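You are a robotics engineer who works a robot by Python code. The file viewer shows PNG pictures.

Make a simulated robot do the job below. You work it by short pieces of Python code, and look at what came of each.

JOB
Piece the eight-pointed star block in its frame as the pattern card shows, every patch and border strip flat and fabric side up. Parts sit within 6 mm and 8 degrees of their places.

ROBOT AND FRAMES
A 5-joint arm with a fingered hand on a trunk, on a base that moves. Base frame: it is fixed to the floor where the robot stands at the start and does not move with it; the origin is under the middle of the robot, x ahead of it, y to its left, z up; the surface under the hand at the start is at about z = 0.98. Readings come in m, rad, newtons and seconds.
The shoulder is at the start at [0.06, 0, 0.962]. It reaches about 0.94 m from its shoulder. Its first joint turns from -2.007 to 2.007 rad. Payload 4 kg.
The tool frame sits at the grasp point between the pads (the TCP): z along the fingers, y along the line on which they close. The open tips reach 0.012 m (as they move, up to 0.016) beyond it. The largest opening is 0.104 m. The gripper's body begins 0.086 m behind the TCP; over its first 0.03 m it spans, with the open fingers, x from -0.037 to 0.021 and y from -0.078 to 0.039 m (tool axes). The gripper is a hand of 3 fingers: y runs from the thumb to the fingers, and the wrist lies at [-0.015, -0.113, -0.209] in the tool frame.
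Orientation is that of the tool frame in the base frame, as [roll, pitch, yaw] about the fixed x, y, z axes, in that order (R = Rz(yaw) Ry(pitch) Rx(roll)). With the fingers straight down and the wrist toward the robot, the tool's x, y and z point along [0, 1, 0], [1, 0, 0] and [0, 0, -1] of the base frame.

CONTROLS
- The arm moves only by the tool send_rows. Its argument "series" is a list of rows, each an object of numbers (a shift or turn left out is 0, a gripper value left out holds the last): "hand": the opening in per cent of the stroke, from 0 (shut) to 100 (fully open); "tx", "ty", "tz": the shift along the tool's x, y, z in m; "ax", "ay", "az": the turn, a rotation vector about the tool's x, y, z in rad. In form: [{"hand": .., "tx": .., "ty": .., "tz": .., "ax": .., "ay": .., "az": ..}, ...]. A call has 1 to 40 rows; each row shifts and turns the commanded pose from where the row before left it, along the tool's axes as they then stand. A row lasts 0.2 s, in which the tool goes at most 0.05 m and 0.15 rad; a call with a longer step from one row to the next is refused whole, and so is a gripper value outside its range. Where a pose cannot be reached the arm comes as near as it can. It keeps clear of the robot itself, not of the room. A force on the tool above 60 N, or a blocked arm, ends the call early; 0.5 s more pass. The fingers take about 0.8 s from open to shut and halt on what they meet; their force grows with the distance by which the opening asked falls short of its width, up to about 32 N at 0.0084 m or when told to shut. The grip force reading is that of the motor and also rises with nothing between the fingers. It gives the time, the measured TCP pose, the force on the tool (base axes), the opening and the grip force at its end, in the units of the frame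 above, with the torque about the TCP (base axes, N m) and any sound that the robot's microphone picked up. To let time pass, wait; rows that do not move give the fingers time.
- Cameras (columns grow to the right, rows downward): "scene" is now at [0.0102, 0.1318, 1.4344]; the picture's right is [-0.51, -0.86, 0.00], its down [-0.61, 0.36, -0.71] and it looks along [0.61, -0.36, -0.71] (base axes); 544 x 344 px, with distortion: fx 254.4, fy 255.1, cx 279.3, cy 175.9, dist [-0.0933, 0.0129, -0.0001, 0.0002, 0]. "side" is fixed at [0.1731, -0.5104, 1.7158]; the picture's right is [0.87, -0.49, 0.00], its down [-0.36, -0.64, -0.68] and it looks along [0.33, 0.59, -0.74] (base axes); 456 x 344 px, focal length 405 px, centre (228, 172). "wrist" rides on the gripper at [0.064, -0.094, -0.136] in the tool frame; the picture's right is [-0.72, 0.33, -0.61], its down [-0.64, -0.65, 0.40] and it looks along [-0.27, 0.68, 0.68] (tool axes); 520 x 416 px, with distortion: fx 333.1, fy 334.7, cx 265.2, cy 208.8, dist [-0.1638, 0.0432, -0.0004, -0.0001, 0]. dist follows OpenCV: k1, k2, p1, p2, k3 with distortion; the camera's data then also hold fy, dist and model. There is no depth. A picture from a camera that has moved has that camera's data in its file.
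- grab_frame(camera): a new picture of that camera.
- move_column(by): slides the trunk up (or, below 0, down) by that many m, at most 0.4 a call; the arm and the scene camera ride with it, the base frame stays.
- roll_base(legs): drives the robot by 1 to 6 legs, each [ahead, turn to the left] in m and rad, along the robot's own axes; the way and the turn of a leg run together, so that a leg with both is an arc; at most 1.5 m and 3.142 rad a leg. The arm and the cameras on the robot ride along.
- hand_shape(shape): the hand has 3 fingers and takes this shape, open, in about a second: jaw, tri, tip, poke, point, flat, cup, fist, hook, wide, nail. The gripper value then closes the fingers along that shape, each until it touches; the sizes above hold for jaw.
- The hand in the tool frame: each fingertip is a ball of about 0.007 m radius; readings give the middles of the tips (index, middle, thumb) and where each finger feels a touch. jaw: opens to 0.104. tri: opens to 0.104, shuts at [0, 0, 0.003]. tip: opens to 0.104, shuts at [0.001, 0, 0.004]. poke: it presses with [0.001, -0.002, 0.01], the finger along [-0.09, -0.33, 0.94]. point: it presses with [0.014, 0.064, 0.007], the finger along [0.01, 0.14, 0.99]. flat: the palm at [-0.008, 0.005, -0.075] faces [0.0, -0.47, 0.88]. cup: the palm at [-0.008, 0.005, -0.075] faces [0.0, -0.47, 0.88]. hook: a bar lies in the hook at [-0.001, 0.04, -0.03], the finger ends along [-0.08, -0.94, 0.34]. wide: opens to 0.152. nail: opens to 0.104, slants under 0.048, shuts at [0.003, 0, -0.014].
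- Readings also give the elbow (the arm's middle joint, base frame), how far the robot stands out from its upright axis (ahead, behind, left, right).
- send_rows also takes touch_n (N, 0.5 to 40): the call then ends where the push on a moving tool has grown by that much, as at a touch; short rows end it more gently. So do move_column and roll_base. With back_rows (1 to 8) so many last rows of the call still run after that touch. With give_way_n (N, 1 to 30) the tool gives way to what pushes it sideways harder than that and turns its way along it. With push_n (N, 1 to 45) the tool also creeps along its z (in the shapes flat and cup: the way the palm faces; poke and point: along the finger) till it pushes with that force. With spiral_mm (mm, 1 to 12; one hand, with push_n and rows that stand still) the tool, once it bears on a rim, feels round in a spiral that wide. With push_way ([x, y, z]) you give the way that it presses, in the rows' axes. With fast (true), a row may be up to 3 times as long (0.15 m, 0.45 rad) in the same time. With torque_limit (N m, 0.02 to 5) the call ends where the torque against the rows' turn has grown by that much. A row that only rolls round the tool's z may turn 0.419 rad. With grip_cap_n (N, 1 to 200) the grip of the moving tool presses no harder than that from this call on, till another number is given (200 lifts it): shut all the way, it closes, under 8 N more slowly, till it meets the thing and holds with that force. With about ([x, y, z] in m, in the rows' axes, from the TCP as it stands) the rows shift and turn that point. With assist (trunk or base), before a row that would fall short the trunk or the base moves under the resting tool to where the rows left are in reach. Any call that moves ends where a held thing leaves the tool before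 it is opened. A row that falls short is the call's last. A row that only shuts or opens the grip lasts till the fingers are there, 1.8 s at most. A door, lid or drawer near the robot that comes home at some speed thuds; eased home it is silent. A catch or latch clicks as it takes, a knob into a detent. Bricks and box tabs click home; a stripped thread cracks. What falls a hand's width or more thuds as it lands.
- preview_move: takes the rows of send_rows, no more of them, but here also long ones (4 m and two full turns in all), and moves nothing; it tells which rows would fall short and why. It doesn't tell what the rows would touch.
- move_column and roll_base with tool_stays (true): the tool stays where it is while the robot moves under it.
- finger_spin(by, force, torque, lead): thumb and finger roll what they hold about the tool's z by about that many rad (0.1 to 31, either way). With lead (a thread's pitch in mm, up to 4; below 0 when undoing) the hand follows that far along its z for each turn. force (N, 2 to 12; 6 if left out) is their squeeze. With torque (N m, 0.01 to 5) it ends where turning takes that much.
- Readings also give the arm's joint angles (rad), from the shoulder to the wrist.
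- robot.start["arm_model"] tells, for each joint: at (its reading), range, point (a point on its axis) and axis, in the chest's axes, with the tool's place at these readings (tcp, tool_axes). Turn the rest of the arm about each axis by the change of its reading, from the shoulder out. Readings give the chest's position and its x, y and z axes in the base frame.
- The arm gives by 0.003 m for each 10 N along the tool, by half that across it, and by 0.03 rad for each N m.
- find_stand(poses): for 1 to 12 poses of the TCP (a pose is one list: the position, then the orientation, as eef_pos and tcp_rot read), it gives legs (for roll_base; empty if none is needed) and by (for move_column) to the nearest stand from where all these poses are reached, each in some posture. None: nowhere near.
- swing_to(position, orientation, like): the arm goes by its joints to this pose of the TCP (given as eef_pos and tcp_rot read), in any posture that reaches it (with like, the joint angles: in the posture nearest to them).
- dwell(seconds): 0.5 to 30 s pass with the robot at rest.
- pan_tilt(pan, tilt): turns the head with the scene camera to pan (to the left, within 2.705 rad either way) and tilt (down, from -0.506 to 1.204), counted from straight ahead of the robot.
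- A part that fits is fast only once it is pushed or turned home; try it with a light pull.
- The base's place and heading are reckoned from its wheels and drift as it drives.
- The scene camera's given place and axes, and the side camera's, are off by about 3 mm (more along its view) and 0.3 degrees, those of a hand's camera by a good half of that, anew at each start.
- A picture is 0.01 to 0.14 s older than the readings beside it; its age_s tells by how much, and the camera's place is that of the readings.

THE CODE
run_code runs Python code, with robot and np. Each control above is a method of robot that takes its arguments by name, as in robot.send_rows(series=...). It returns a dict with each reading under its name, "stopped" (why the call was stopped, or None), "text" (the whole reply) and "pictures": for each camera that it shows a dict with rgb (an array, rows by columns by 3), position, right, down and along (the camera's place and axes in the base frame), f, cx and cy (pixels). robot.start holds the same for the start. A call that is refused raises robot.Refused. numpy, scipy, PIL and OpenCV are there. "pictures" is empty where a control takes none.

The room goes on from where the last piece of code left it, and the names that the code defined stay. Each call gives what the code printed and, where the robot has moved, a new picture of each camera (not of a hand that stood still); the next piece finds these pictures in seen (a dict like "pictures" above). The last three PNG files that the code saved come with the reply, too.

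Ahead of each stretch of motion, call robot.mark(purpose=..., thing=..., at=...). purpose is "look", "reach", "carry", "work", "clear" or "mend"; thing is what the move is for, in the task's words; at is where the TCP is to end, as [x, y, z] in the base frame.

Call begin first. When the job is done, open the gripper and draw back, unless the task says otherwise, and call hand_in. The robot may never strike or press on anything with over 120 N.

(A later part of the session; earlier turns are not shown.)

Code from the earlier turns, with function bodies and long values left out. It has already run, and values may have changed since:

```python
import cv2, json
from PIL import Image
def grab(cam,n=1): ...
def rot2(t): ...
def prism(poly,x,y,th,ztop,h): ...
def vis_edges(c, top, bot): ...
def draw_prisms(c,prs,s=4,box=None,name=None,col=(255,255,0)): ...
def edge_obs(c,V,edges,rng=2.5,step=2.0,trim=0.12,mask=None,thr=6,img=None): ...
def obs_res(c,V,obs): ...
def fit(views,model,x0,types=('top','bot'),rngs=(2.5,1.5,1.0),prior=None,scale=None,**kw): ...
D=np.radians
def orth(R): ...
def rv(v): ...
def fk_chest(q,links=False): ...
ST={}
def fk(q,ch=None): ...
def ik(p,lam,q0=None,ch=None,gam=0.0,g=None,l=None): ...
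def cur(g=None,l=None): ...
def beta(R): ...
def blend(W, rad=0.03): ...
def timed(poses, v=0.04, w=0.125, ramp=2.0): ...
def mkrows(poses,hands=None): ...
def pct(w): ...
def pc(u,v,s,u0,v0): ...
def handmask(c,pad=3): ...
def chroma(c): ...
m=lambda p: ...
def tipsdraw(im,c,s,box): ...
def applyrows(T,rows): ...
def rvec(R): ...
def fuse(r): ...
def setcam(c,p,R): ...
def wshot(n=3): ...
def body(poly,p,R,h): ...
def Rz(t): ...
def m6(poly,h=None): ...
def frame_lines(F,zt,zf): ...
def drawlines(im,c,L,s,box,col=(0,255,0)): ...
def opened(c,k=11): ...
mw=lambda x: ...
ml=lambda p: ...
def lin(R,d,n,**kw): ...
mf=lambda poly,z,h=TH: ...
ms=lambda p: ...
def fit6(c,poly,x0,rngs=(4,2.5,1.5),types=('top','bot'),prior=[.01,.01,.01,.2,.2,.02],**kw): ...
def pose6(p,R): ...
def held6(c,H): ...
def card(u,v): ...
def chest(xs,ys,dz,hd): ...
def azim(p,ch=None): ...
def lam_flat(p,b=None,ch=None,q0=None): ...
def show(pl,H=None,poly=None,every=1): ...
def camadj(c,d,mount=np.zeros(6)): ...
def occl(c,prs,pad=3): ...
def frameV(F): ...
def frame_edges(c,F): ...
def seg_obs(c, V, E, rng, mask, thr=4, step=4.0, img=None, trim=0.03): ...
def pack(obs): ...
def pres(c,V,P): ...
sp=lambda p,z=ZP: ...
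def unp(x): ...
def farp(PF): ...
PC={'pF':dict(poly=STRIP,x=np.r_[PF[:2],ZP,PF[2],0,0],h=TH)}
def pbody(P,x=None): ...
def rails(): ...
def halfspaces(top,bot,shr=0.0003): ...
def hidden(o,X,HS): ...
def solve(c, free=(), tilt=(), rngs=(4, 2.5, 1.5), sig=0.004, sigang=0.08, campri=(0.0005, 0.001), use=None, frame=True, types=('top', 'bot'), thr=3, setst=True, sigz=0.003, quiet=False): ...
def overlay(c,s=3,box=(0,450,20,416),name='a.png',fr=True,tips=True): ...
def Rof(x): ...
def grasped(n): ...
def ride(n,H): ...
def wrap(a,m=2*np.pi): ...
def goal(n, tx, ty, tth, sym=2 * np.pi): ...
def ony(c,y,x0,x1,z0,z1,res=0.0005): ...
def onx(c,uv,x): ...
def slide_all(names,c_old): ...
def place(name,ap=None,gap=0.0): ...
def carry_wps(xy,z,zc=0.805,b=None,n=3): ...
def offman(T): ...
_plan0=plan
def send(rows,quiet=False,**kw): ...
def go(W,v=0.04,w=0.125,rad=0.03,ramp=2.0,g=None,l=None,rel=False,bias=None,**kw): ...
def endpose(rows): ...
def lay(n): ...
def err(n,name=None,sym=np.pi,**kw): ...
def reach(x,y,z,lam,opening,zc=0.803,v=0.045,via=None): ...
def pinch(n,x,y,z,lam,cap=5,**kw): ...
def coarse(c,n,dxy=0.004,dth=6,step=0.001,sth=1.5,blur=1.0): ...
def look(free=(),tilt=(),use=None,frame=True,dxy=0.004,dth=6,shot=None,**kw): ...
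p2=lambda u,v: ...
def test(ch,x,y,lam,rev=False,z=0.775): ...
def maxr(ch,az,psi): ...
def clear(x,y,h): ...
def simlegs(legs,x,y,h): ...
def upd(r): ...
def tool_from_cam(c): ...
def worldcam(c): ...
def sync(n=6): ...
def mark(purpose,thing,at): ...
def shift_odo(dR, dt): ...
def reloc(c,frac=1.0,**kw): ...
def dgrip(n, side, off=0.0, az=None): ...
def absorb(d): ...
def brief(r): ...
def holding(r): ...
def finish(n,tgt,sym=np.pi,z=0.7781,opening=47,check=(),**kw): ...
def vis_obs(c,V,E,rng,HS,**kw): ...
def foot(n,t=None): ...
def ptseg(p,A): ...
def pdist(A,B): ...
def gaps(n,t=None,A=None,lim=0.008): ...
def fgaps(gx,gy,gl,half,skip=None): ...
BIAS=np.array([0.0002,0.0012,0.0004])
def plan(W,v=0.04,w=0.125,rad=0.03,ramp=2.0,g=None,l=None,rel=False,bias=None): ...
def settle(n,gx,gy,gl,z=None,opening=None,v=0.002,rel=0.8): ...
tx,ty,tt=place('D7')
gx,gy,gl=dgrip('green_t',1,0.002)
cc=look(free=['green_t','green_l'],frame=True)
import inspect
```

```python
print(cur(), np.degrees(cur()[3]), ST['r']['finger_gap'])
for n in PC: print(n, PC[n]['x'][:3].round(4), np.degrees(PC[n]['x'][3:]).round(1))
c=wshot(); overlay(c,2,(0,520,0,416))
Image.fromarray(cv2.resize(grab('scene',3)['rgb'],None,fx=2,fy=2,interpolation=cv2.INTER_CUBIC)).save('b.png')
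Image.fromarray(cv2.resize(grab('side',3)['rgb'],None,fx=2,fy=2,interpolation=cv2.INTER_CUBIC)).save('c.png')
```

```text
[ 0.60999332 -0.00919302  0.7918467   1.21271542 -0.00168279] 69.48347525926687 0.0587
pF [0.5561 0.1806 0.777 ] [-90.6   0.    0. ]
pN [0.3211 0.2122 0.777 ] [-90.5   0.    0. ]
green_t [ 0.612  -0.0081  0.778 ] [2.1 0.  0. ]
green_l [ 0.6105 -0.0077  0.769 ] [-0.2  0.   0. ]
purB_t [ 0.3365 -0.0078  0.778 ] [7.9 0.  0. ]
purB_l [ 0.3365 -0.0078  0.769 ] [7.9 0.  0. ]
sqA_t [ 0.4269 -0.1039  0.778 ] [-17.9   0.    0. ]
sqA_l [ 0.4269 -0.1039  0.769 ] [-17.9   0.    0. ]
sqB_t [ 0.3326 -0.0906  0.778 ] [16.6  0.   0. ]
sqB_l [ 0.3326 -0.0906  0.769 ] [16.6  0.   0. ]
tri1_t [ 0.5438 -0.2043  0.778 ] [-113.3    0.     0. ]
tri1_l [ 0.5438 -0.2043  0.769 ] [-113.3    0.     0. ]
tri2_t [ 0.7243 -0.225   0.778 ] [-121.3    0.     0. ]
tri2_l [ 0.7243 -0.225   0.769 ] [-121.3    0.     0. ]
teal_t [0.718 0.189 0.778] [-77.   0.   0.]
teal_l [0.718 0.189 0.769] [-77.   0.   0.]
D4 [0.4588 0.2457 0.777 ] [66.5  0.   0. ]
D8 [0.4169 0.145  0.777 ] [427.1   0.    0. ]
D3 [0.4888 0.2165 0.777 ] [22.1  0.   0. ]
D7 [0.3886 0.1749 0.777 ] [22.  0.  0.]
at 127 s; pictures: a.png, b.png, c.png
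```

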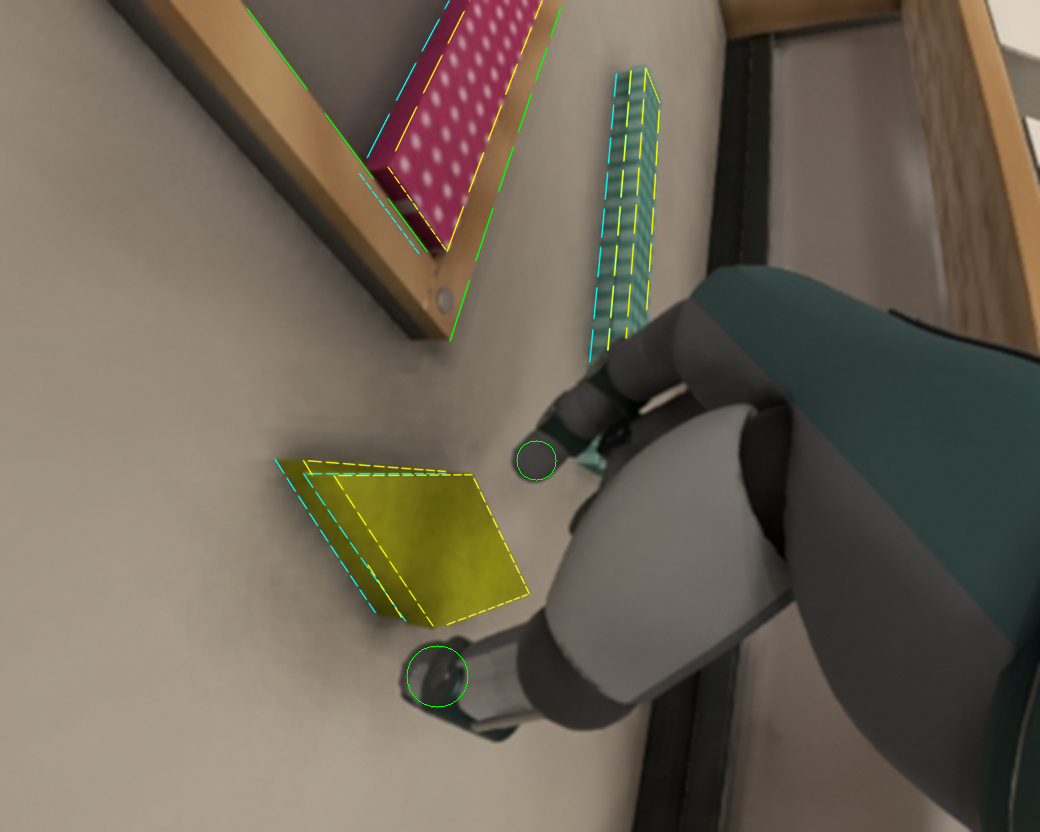

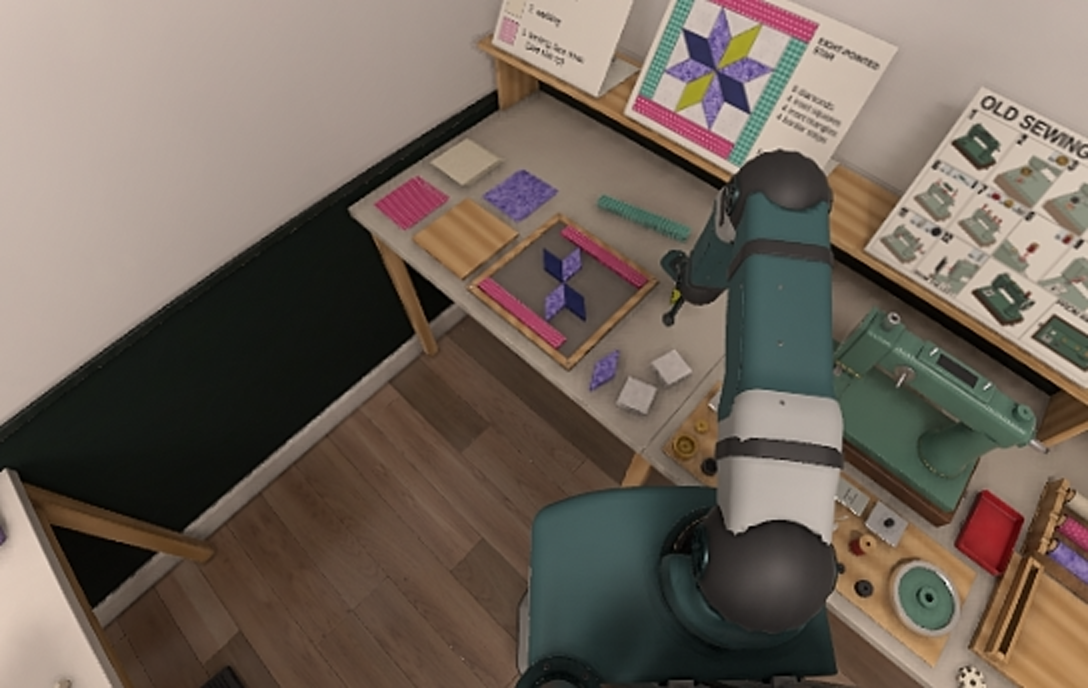

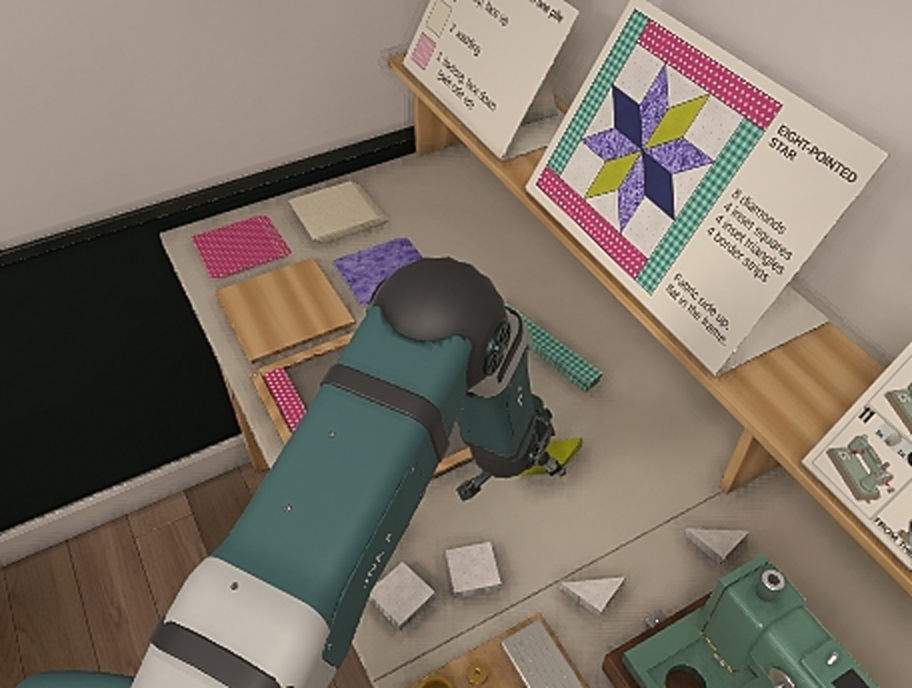

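```python
gx,gy,gl=dgrip('green_t',1,0.0025); gx-=0.0005
gl=D(68.6)
r=pinch('green_t',gx,gy,0.7697,gl); assert holding(r)
cc=look(free=['green_t','green_l'],dxy=0.002,dth=3); overlay(cc,s=3,box=(60,400,60,416))
print(cur(),np.degrees(cur()[3]))
```

```text
t=129.1 stop=None G=[ 0.6141 -0.008   0.7692] lam=68.49 gam=0.28 beta=-31.4 F=[1.2, -0.3, -0.3] gap=0.0372 gf=5.3 idx=[-0.0006  0.0241  0.0044] th=[-0.0001 -0.0292  0.0032] chestz=1.21
    {'touch': [[-0.0003, 0.0192, 0.0035], None, [-0.0003, -0.023, 0.0031]]}
    cmd-act [1.3 0.1 0.5] [-3.4  2.5 -0.3]
coarse green_t [-2.  1.] -1.5 3.13
coarse green_l [0. 0.] 0.0 4.19
cam corr [ 0.5 -0.7  0.2  0.5  0.3 -0.3] frame pts 41
green_t [ 0.6107 -0.0073  0.778 ] [1.28 0.   0.  ] n 51 res 0.5 in tool [-1.  -0.5 -6.5]
green_l [ 0.6105 -0.0078  0.769 ] [0.36 0.   0.  ] n 42 res 0.11 in tool [ 3.7 -1.   1.2]
[ 0.61456223 -0.00869817  0.76941796  1.19518438  0.00531513] 68.47902094358793
at 129 s; pictures: scene, wrist, side, a.png
```

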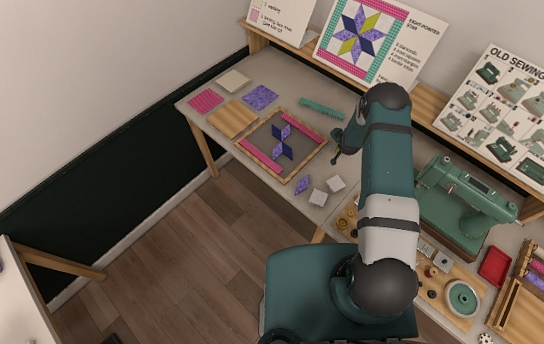

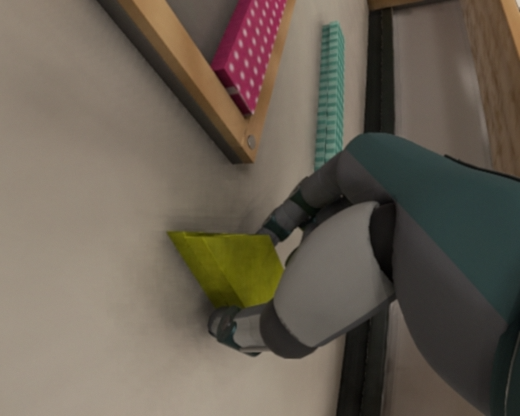

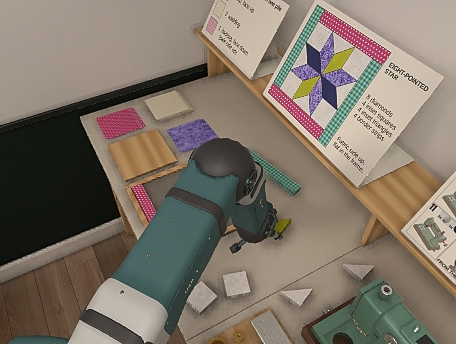

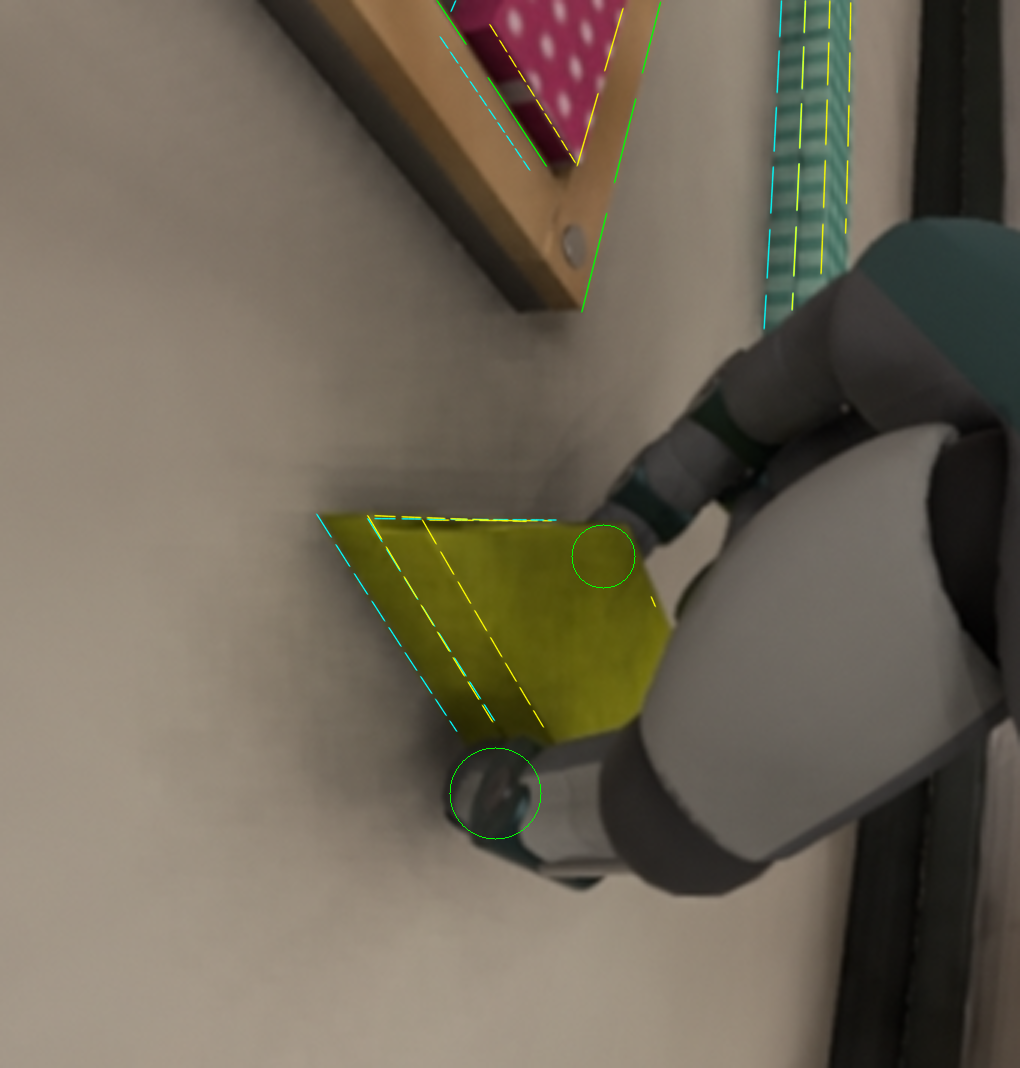

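```python
def twist(names,x,y,lam,z=0.7697,w=0.1,v=0.012,via=(),**kw):
    c0=cur(); r=go(list(via)+[(x,y,z,lam)],v=v,w=w,rad=0.02,ramp=1.5,rel=True,**kw); slide_all(names,c0); return r
tgt=place('D2'); b=beta(fk(ik(np.array([tgt[0],tgt[1],0.778]),tgt[2]+D(67.5-6))[0])[1]); print(b)
xy=(0.606,-0.021); gl=lam_flat(xy,b); print(np.degrees(gl))
mark('work','green diamonds',[*xy,0.7697])
r=twist(['green_t','green_l'],*xy,gl)
cc=look(free=['green_t','green_l'],dxy=0.004,dth=6); overlay(cc,s=3,box=(60,400,60,416))
```

```text
8.690319032342524
18.3876227549819
t=132.2 stop=None G=[ 0.6067 -0.0208  0.7699] lam=18.27 gam=-0.19 beta=8.7 F=[-0.2, 0.2, 1.2] gap=0.0354 gf=5.5 idx=[-0.0006  0.0241  0.0044] th=[ 0.0002 -0.0282  0.0036] chestz=1.21
    {'touch': [[-0.0005, 0.0188, 0.0042], None, [0.0001, -0.0221, 0.0029]]}
    cmd-act [-0.2  0.7  0.1] [-1.2 -2.2  2.1]
coarse green_t [ 2. -1.] 0.0 4.02
coarse green_l [1. 0.] 1.5 3.81
cam corr [-0.5 -0.7 -0.5 -0.1 -0.   0.1] frame pts 43
green_t [ 0.6068 -0.0187  0.778 ] [-48.51   0.     0.  ] n 67 res 0.18 in tool [ 3.8  1.  -5.1]
green_l [ 0.6046 -0.0175  0.769 ] [-48.51   0.     0.  ] n 31 res 0.05 in tool [ 4.2 -0.6  4.1]
at 132 s; pictures: scene, wrist, side, a.png
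```

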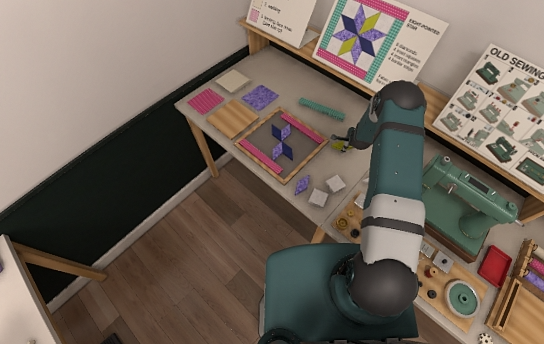

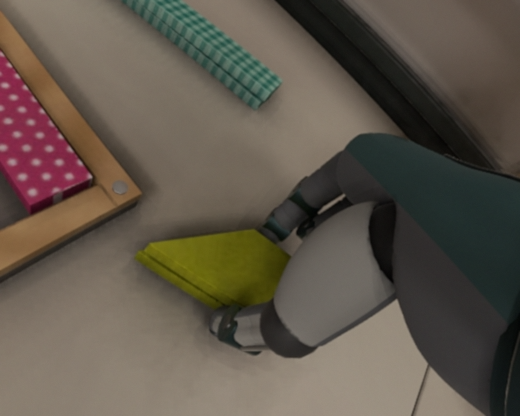

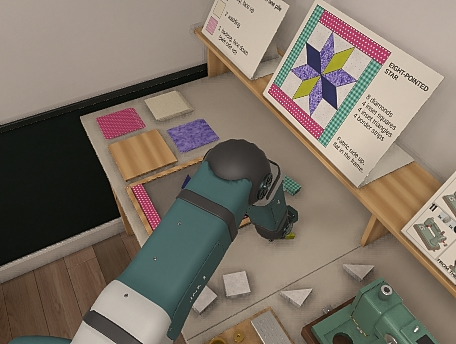

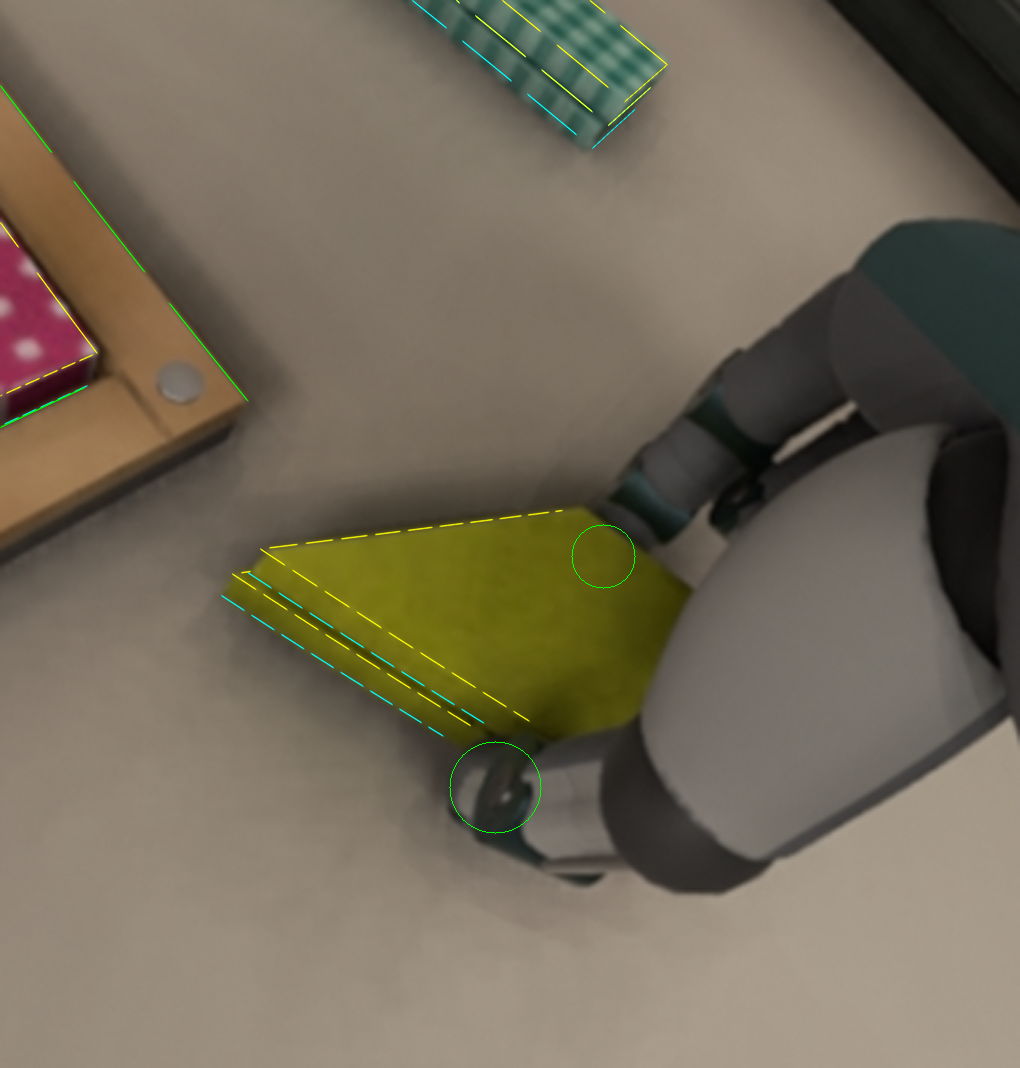

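```python
def regrip(x,y,z,lam,opening=47):
    rows=[{'hand':opening}]+plan([(x,y,z,lam)],v=0.006,ramp=1,rel=True)['rows']+[{'hand':0}]
    return send(rows,grip_cap_n=5)
gx,gy,gl=dgrip('green_t',1,0.0028); print(gx,gy,np.degrees(gl),cur())
mark('reach','green diamond',[gx,gy,0.7783])
r=regrip(gx,gy,0.7783,gl); assert holding(r)
cc=look(free=['green_t'],dxy=0.002,dth=3); H=grasped('green_t')
t1=(0.4872,0.1668,D(-28.3)); print(gaps('green_t',t1),gaps('green_t',place('D2')))
g1=goal('green_t',*t1,sym=np.pi); print(np.degrees(g1[2]),np.degrees(lam_flat(g1[:2])),fgaps(*g1,0.025),fgaps(*goal('green_t',*place('D2'),sym=np.pi),0.025), fgaps(*goal('green_t',*place('D2'),sym=np.pi),0.031))
overlay(cc,s=3,box=(60,400,60,416))
```

```text
0.6077248079164452 -0.02130905040886921 18.991580719724173 [ 0.60620663 -0.02149488  0.76943015  0.31895194 -0.00338963]
t=135.0 stop=None G=[ 0.6072 -0.0202  0.7783] lam=18.83 gam=-0.08 beta=8.3 F=[0.6, -0.4, -0.2] gap=0.0359 gf=5.2 idx=[-0.0006  0.0241  0.0044] th=[ 0.0002 -0.0282  0.0036] chestz=1.21
    {'touch': [[-0.0001, 0.019, 0.0038], None, [0.0001, -0.0222, 0.0035]]}
    cmd-act [0.8 0.2 0.5] [-2.1 -3.   3.8]
coarse green_t [-1.  1.] -1.5 4.0
cam corr [ 0.2 -1.1 -0.5  0.1 -0.1 -0.2] frame pts 42
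green_t [ 0.6062 -0.0184  0.778 ] [-49.04   0.     0.  ] n 67 res 0.08 in tool [ 3.2 -0.6  3.2]
{'pF': 5.5, 'D4': 4.5, 'D8': 1.8, 'D3': 3.9, 'D7': 2.7} {'pF': 2.4, 'D4': 1.2, 'D8': 1.0, 'D3': 0.4, 'D7': 0.1}
39.552643356528804 38.757328861392224 {} {'idx-D3': 4.4} {'idx-D3': 4.4}
at 135 s; pictures: scene, wrist, side, a.png
```

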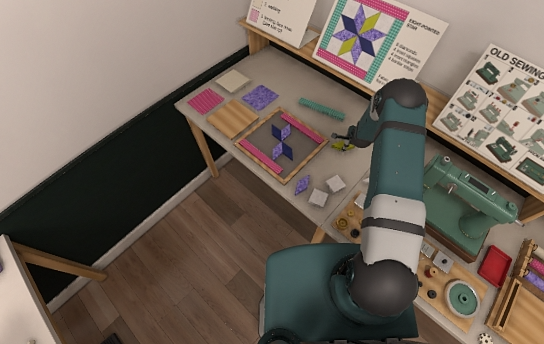

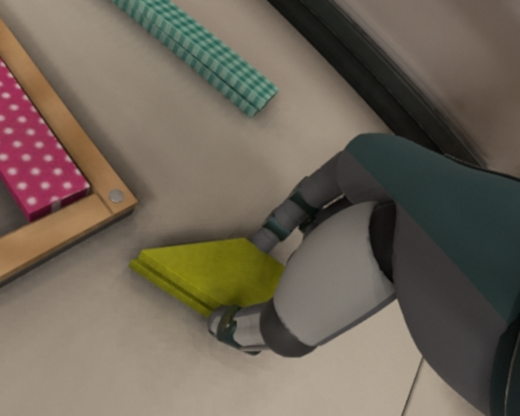

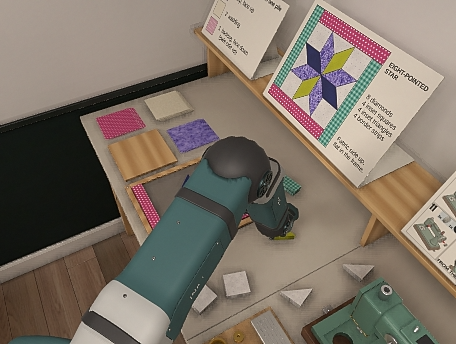

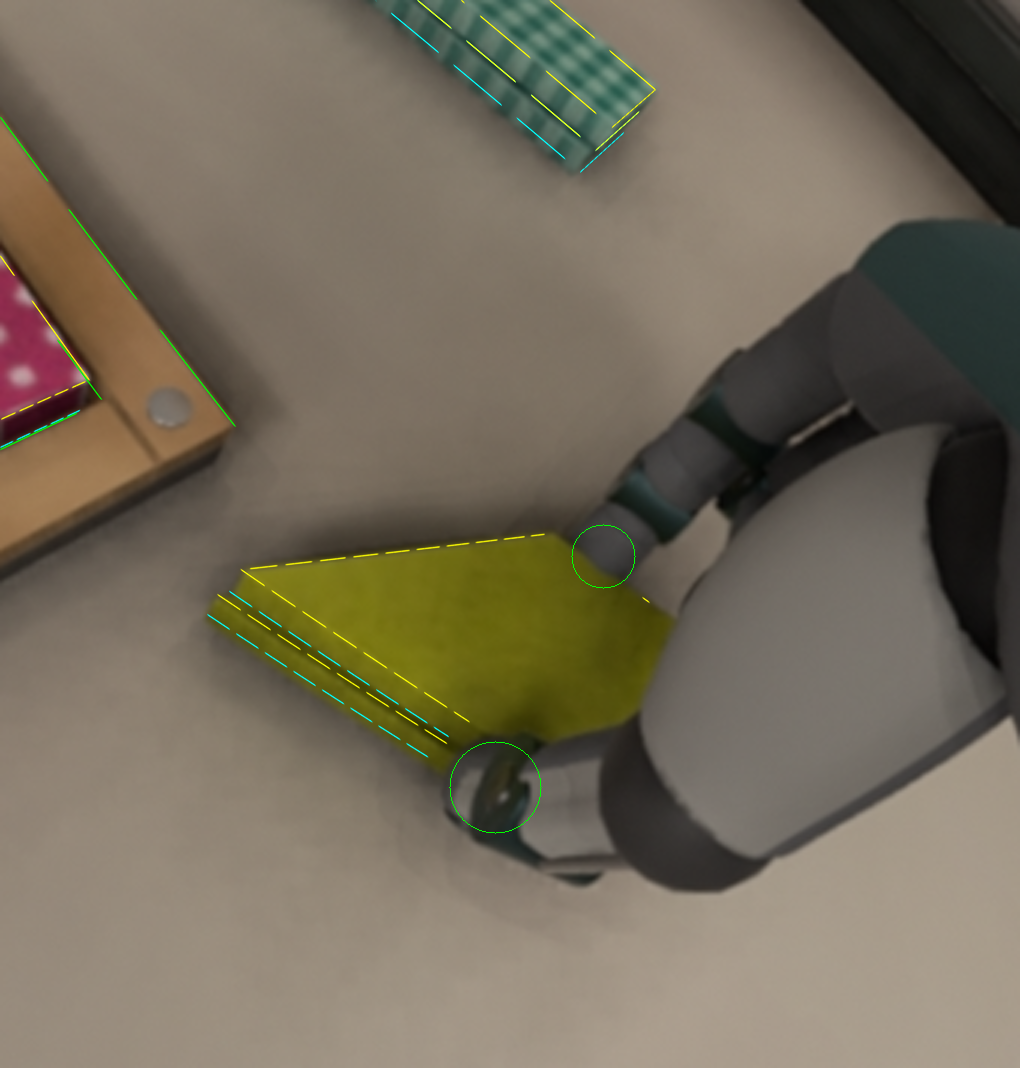

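```python
t1=(0.4886,0.1662,D(-28.8)); print(gaps('green_t',t1))
gx,gy,gl=goal('green_t',*t1,sym=np.pi)
mark('carry','green diamond',[gx,gy,0.778])
W=carry_wps((gx,gy),0.789,zc=0.802,n=2); W[-1]=(*W[-1][:3],gl); W[-2]=(*W[-2][:3],gl)
r=go(W,v=0.04,rad=0.012); PC['D2']=PC.pop('green_t'); ride('D2',H)
cc=look(tilt=['D2'],sigz=0.0003,dxy=0.002,dth=3); overlay(cc,box=(0,450,0,416)); print(gaps('D2'))
```

```text
{'pF': 4.3, 'D4': 5.7, 'D8': 3.5, 'D3': 4.0, 'D7': 4.0}
t=137.2 stop=None G=[0.493  0.1643 0.7907] lam=38.98 gam=-0.10 beta=7.8 F=[0.1, -1.0, -0.9] gap=0.0344 gf=5.2 idx=[-0.0006  0.0241  0.0044] th=[ 0.0002 -0.0282  0.0036] chestz=1.21
    {'touch': [[0.0002, 0.0189, 0.0041], None, [-0.0001, -0.0216, 0.0033]]}
    cmd-act [-2.   0.8 -1.3] [2.8 0.1 1.2]
coarse D2 [0. 0.] 0.0 5.21
cam corr [-0.2 -0.7 -0.4 -0.2  0.1 -0.7] frame pts 101
D2 [0.4906 0.1658 0.7909] [-28.79  -0.12  -1.19] n 67 res 0.05 in tool [ 3.2 -0.7  2.8]
{'pF': 2.3, 'D4': 7.3, 'D8': 5.4, 'D3': 4.4, 'D7': 5.7}
at 137 s; pictures: scene, wrist, side, a.png
```

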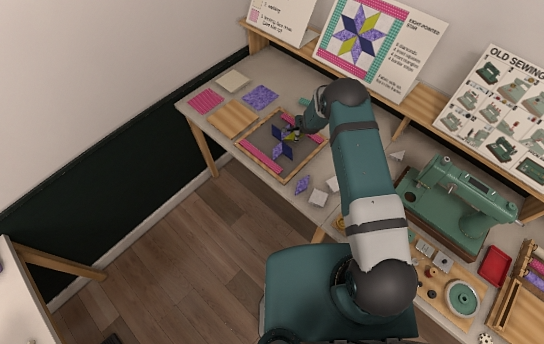

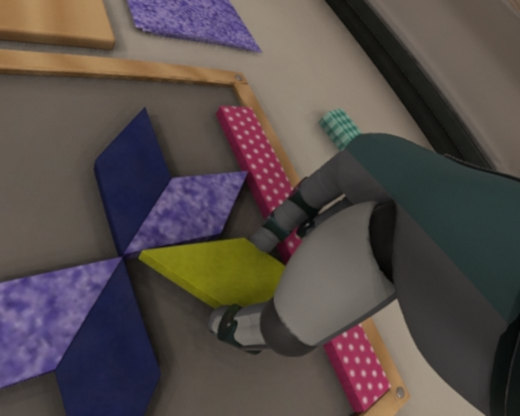

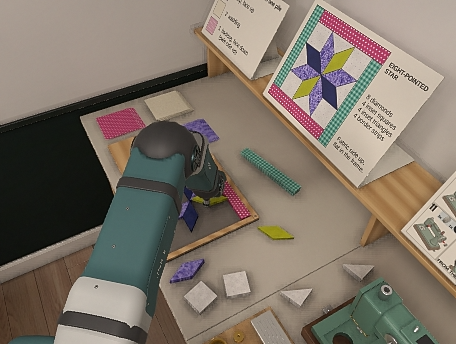

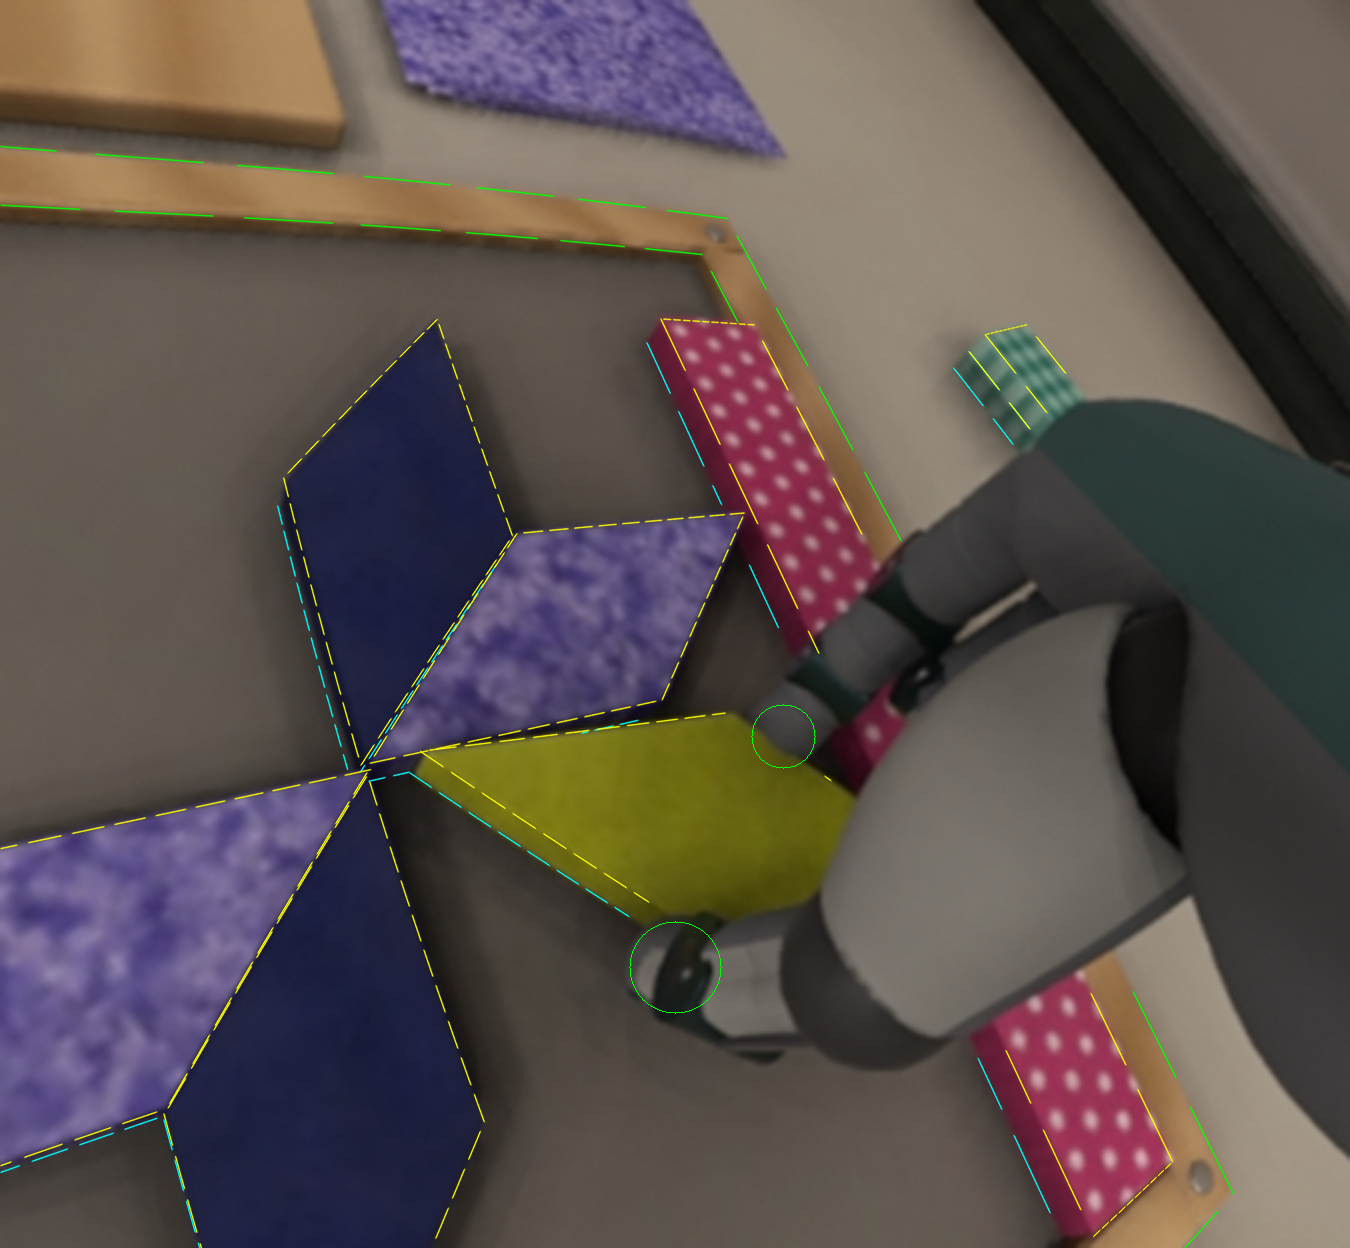

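```python
tx,ty,tt=place('D2'); c0=cur()
g1=goal('D2',0.4888,0.1665,PC['D2']['x'][3],sym=np.pi); g2=goal('D2',tx+0.0001,ty-0.0013,tt,sym=np.pi)
r=go([(g1[0],g1[1],0.7865,g1[2]),(g1[0],g1[1],0.7778,g1[2]),(g2[0],g2[1],0.7778,g2[2])],v=0.005,w=0.04,rad=0.002,ramp=1,rel=True)
slide_all(['D2'],c0); lay('D2')
cc=look(free=['D2'],dxy=0.002,dth=3); overlay(cc,s=4,box=(100,340,130,416)); err('D2'); print(gaps('D2'))
```

```text
t=138.9 stop=None G=[0.4893 0.1726 0.7774] lam=45.27 gam=0.19 beta=3.8 F=[0.5, -1.7, -0.3] gap=0.0344 gf=4.4 idx=[-0.0006  0.0241  0.0044] th=[ 0.0002 -0.0282  0.0036] chestz=1.21
    {'touch': [[-0.0003, 0.0192, 0.004], None, [0.0001, -0.0223, 0.0031]]}
    cmd-act [0.6 0.3 0.1] [-0.1  3.  -2.2]
coarse D2 [1. 0.] 0.0 4.74
cam corr [ 0.3 -0.7 -0.2  0.4  0.8 -1.6] frame pts 110
D2 [0.4875 0.174  0.777 ] [-22.07   0.     0.  ] n 66 res 0.09 in tool [ 2.9 -0.3  3.5]
D2 error mm [-0.6 -0.9] deg 0.57
{'pF': 2.8, 'D4': 2.0, 'D8': -0.3, 'D3': 1.1, 'D7': -0.2}
at 139 s; pictures: scene, wrist, side, a.png
```

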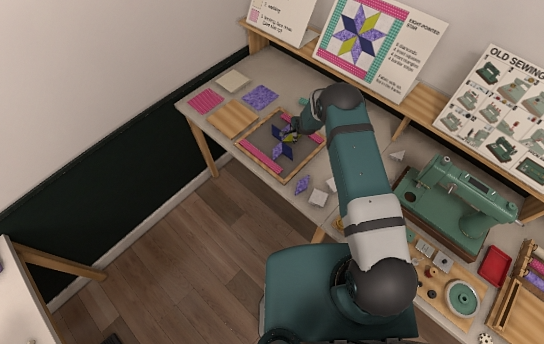

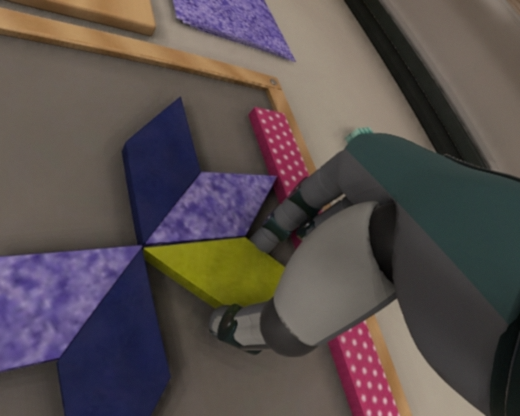

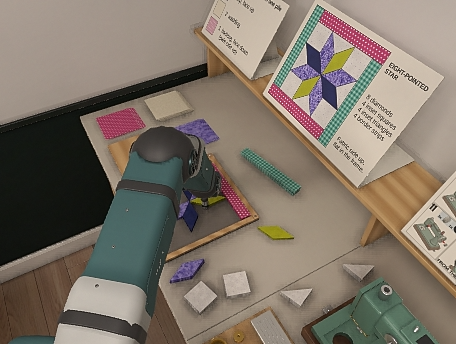

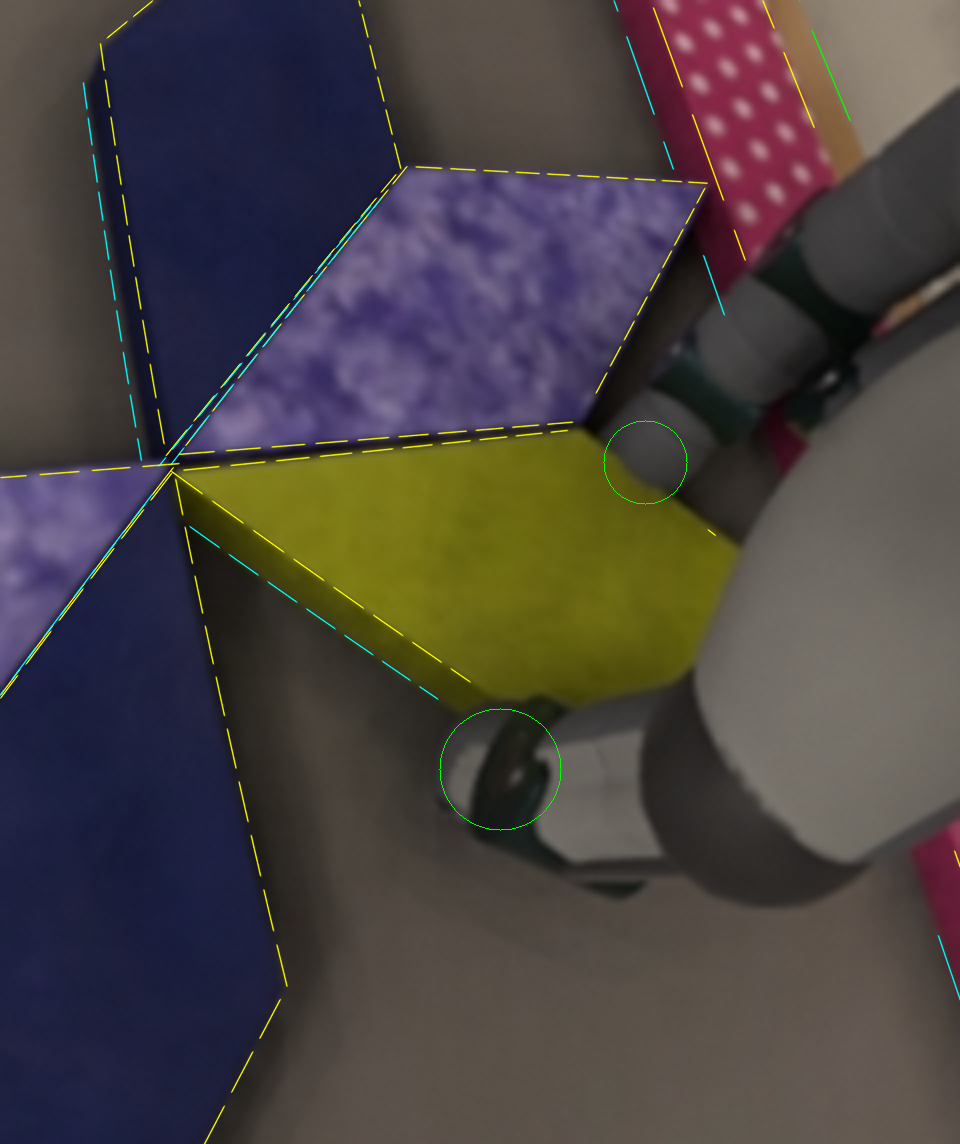

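```python
tx,ty,tt=place('D2')
cc=finish('D2',(tx+0.0002,ty-0.0001,tt),z=0.7778,opening=46,check=['D3']); overlay(cc,s=4,box=(100,340,130,416)); err('D2'); err('D3'); print(gaps('D2'))
```

```text
t=140.6 stop=None G=[0.4902 0.1731 0.7777] lam=44.69 gam=-0.07 beta=4.2 F=[0.6, 0.2, 0.7] gap=0.0474 gf=0.0 idx=[0.     0.0305 0.0041] th=[-0.0001 -0.0332  0.0026] chestz=1.21
    {'mean force': [0.09, 0.12, 0.18]}
    cmd-act [0.5 0.6 0.4] [ 1.2  1.7 -1.8]
coarse D2 [-1.  1.] 0.0 4.48
coarse D3 [0. 1.] 0.0 5.08
cam corr [ 0.3 -0.9  0.2 -0.2  0.8 -1.5] frame pts 110
D2 [0.4874 0.175  0.777 ] [-23.12   0.     0.  ] n 74 res 0.06 in tool [ 4.1 -0.5  4.2]
D3 [0.4889 0.2162 0.777 ] [21.97  0.    0.  ] n 77 res 0.09 in tool [32.4 29.4  6.3]
D2 error mm [-0.7  0.2] deg -0.48
D3 error mm [ 0.6 -0.1] deg -0.39
{'pF': 3.2, 'D4': 0.4, 'D8': 1.0, 'D3': -0.2, 'D7': 0.2}
at 141 s; pictures: scene, wrist, side, a.png
```

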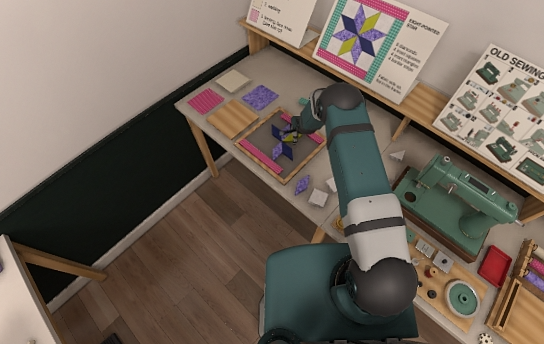

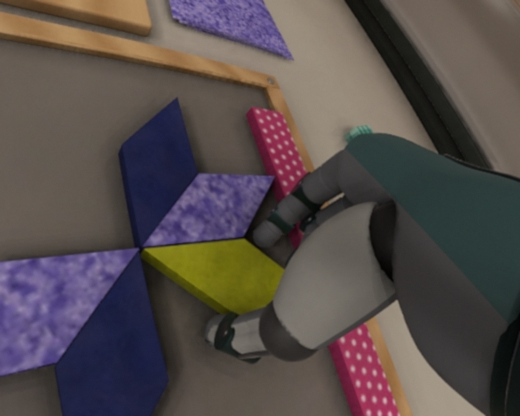

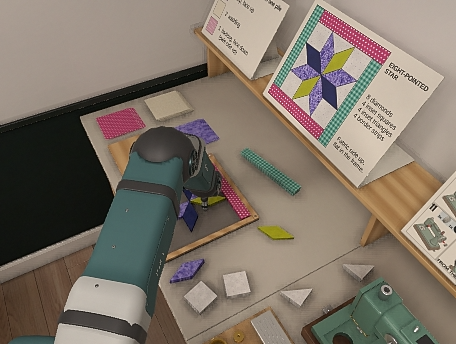

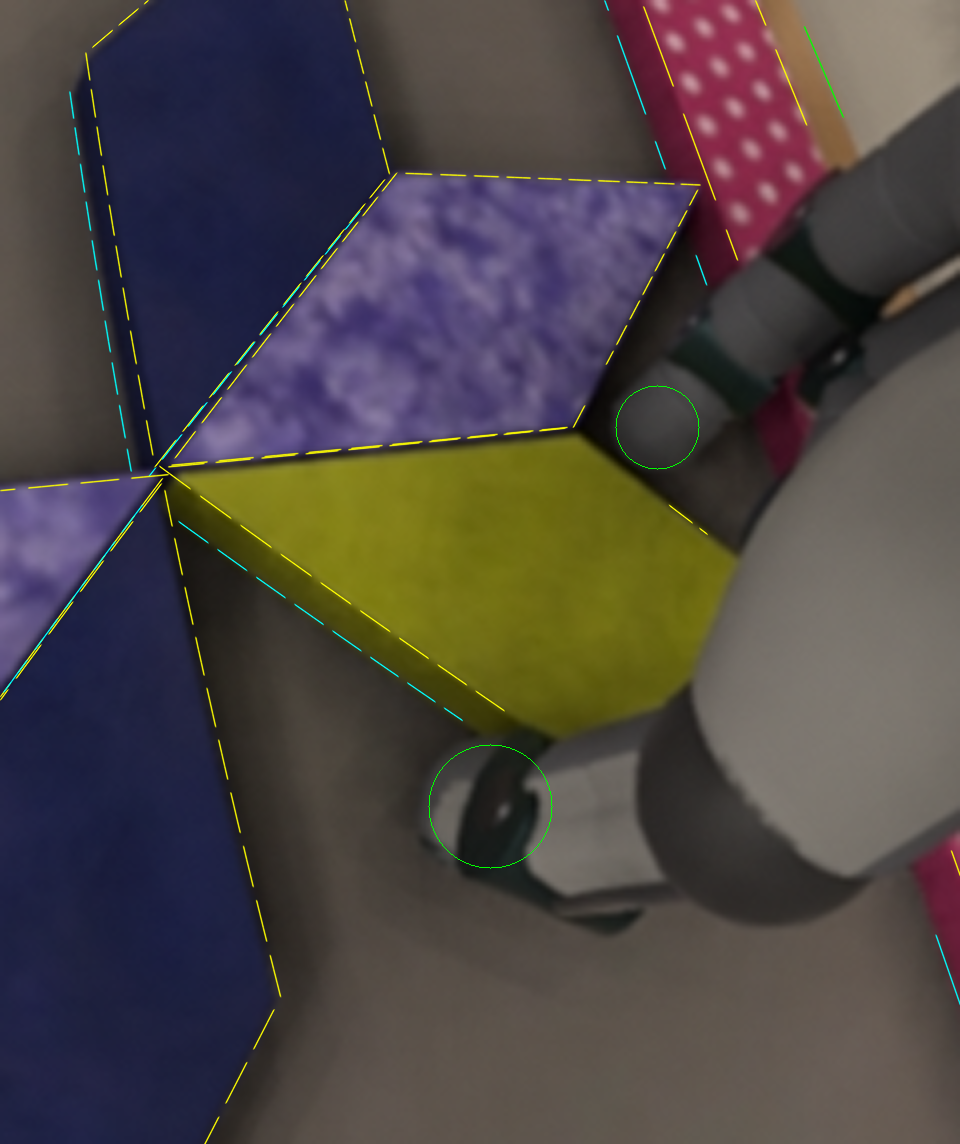

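```python
gx,gy,gl=dgrip('green_l',1,-0.0035)
mark('reach','second green diamond',[gx,gy,0.772])
r=reach(gx,gy,0.7735,gl,54,zc=0.80)
cc=look(free=['green_l']); overlay(cc,s=3,box=(60,400,60,416))
```

```text
t=142.5 stop=None G=[ 0.6052 -0.0128  0.774 ] lam=19.04 gam=0.06 beta=8.7 F=[0.4, 0.2, -0.1] gap=0.0565 gf=0.0 idx=[-0.0003  0.0346  0.0047] th=[ 0.0007 -0.0363  0.0029] chestz=1.21
    cmd-act [-1.5 -0.1 -0.1] [-0.6  0.8 -1. ]
coarse green_l [0. 1.] 0.0 4.11
cam corr [-0.6 -1.  -0.1  0.2 -0.3 -0.2] frame pts 47
green_l [ 0.6034 -0.0175  0.769 ] [-48.8   0.    0. ] n 72 res 0.11 in tool [-3.9 -2.7  7.3]
at 143 s; pictures: scene, wrist, side, a.png
```

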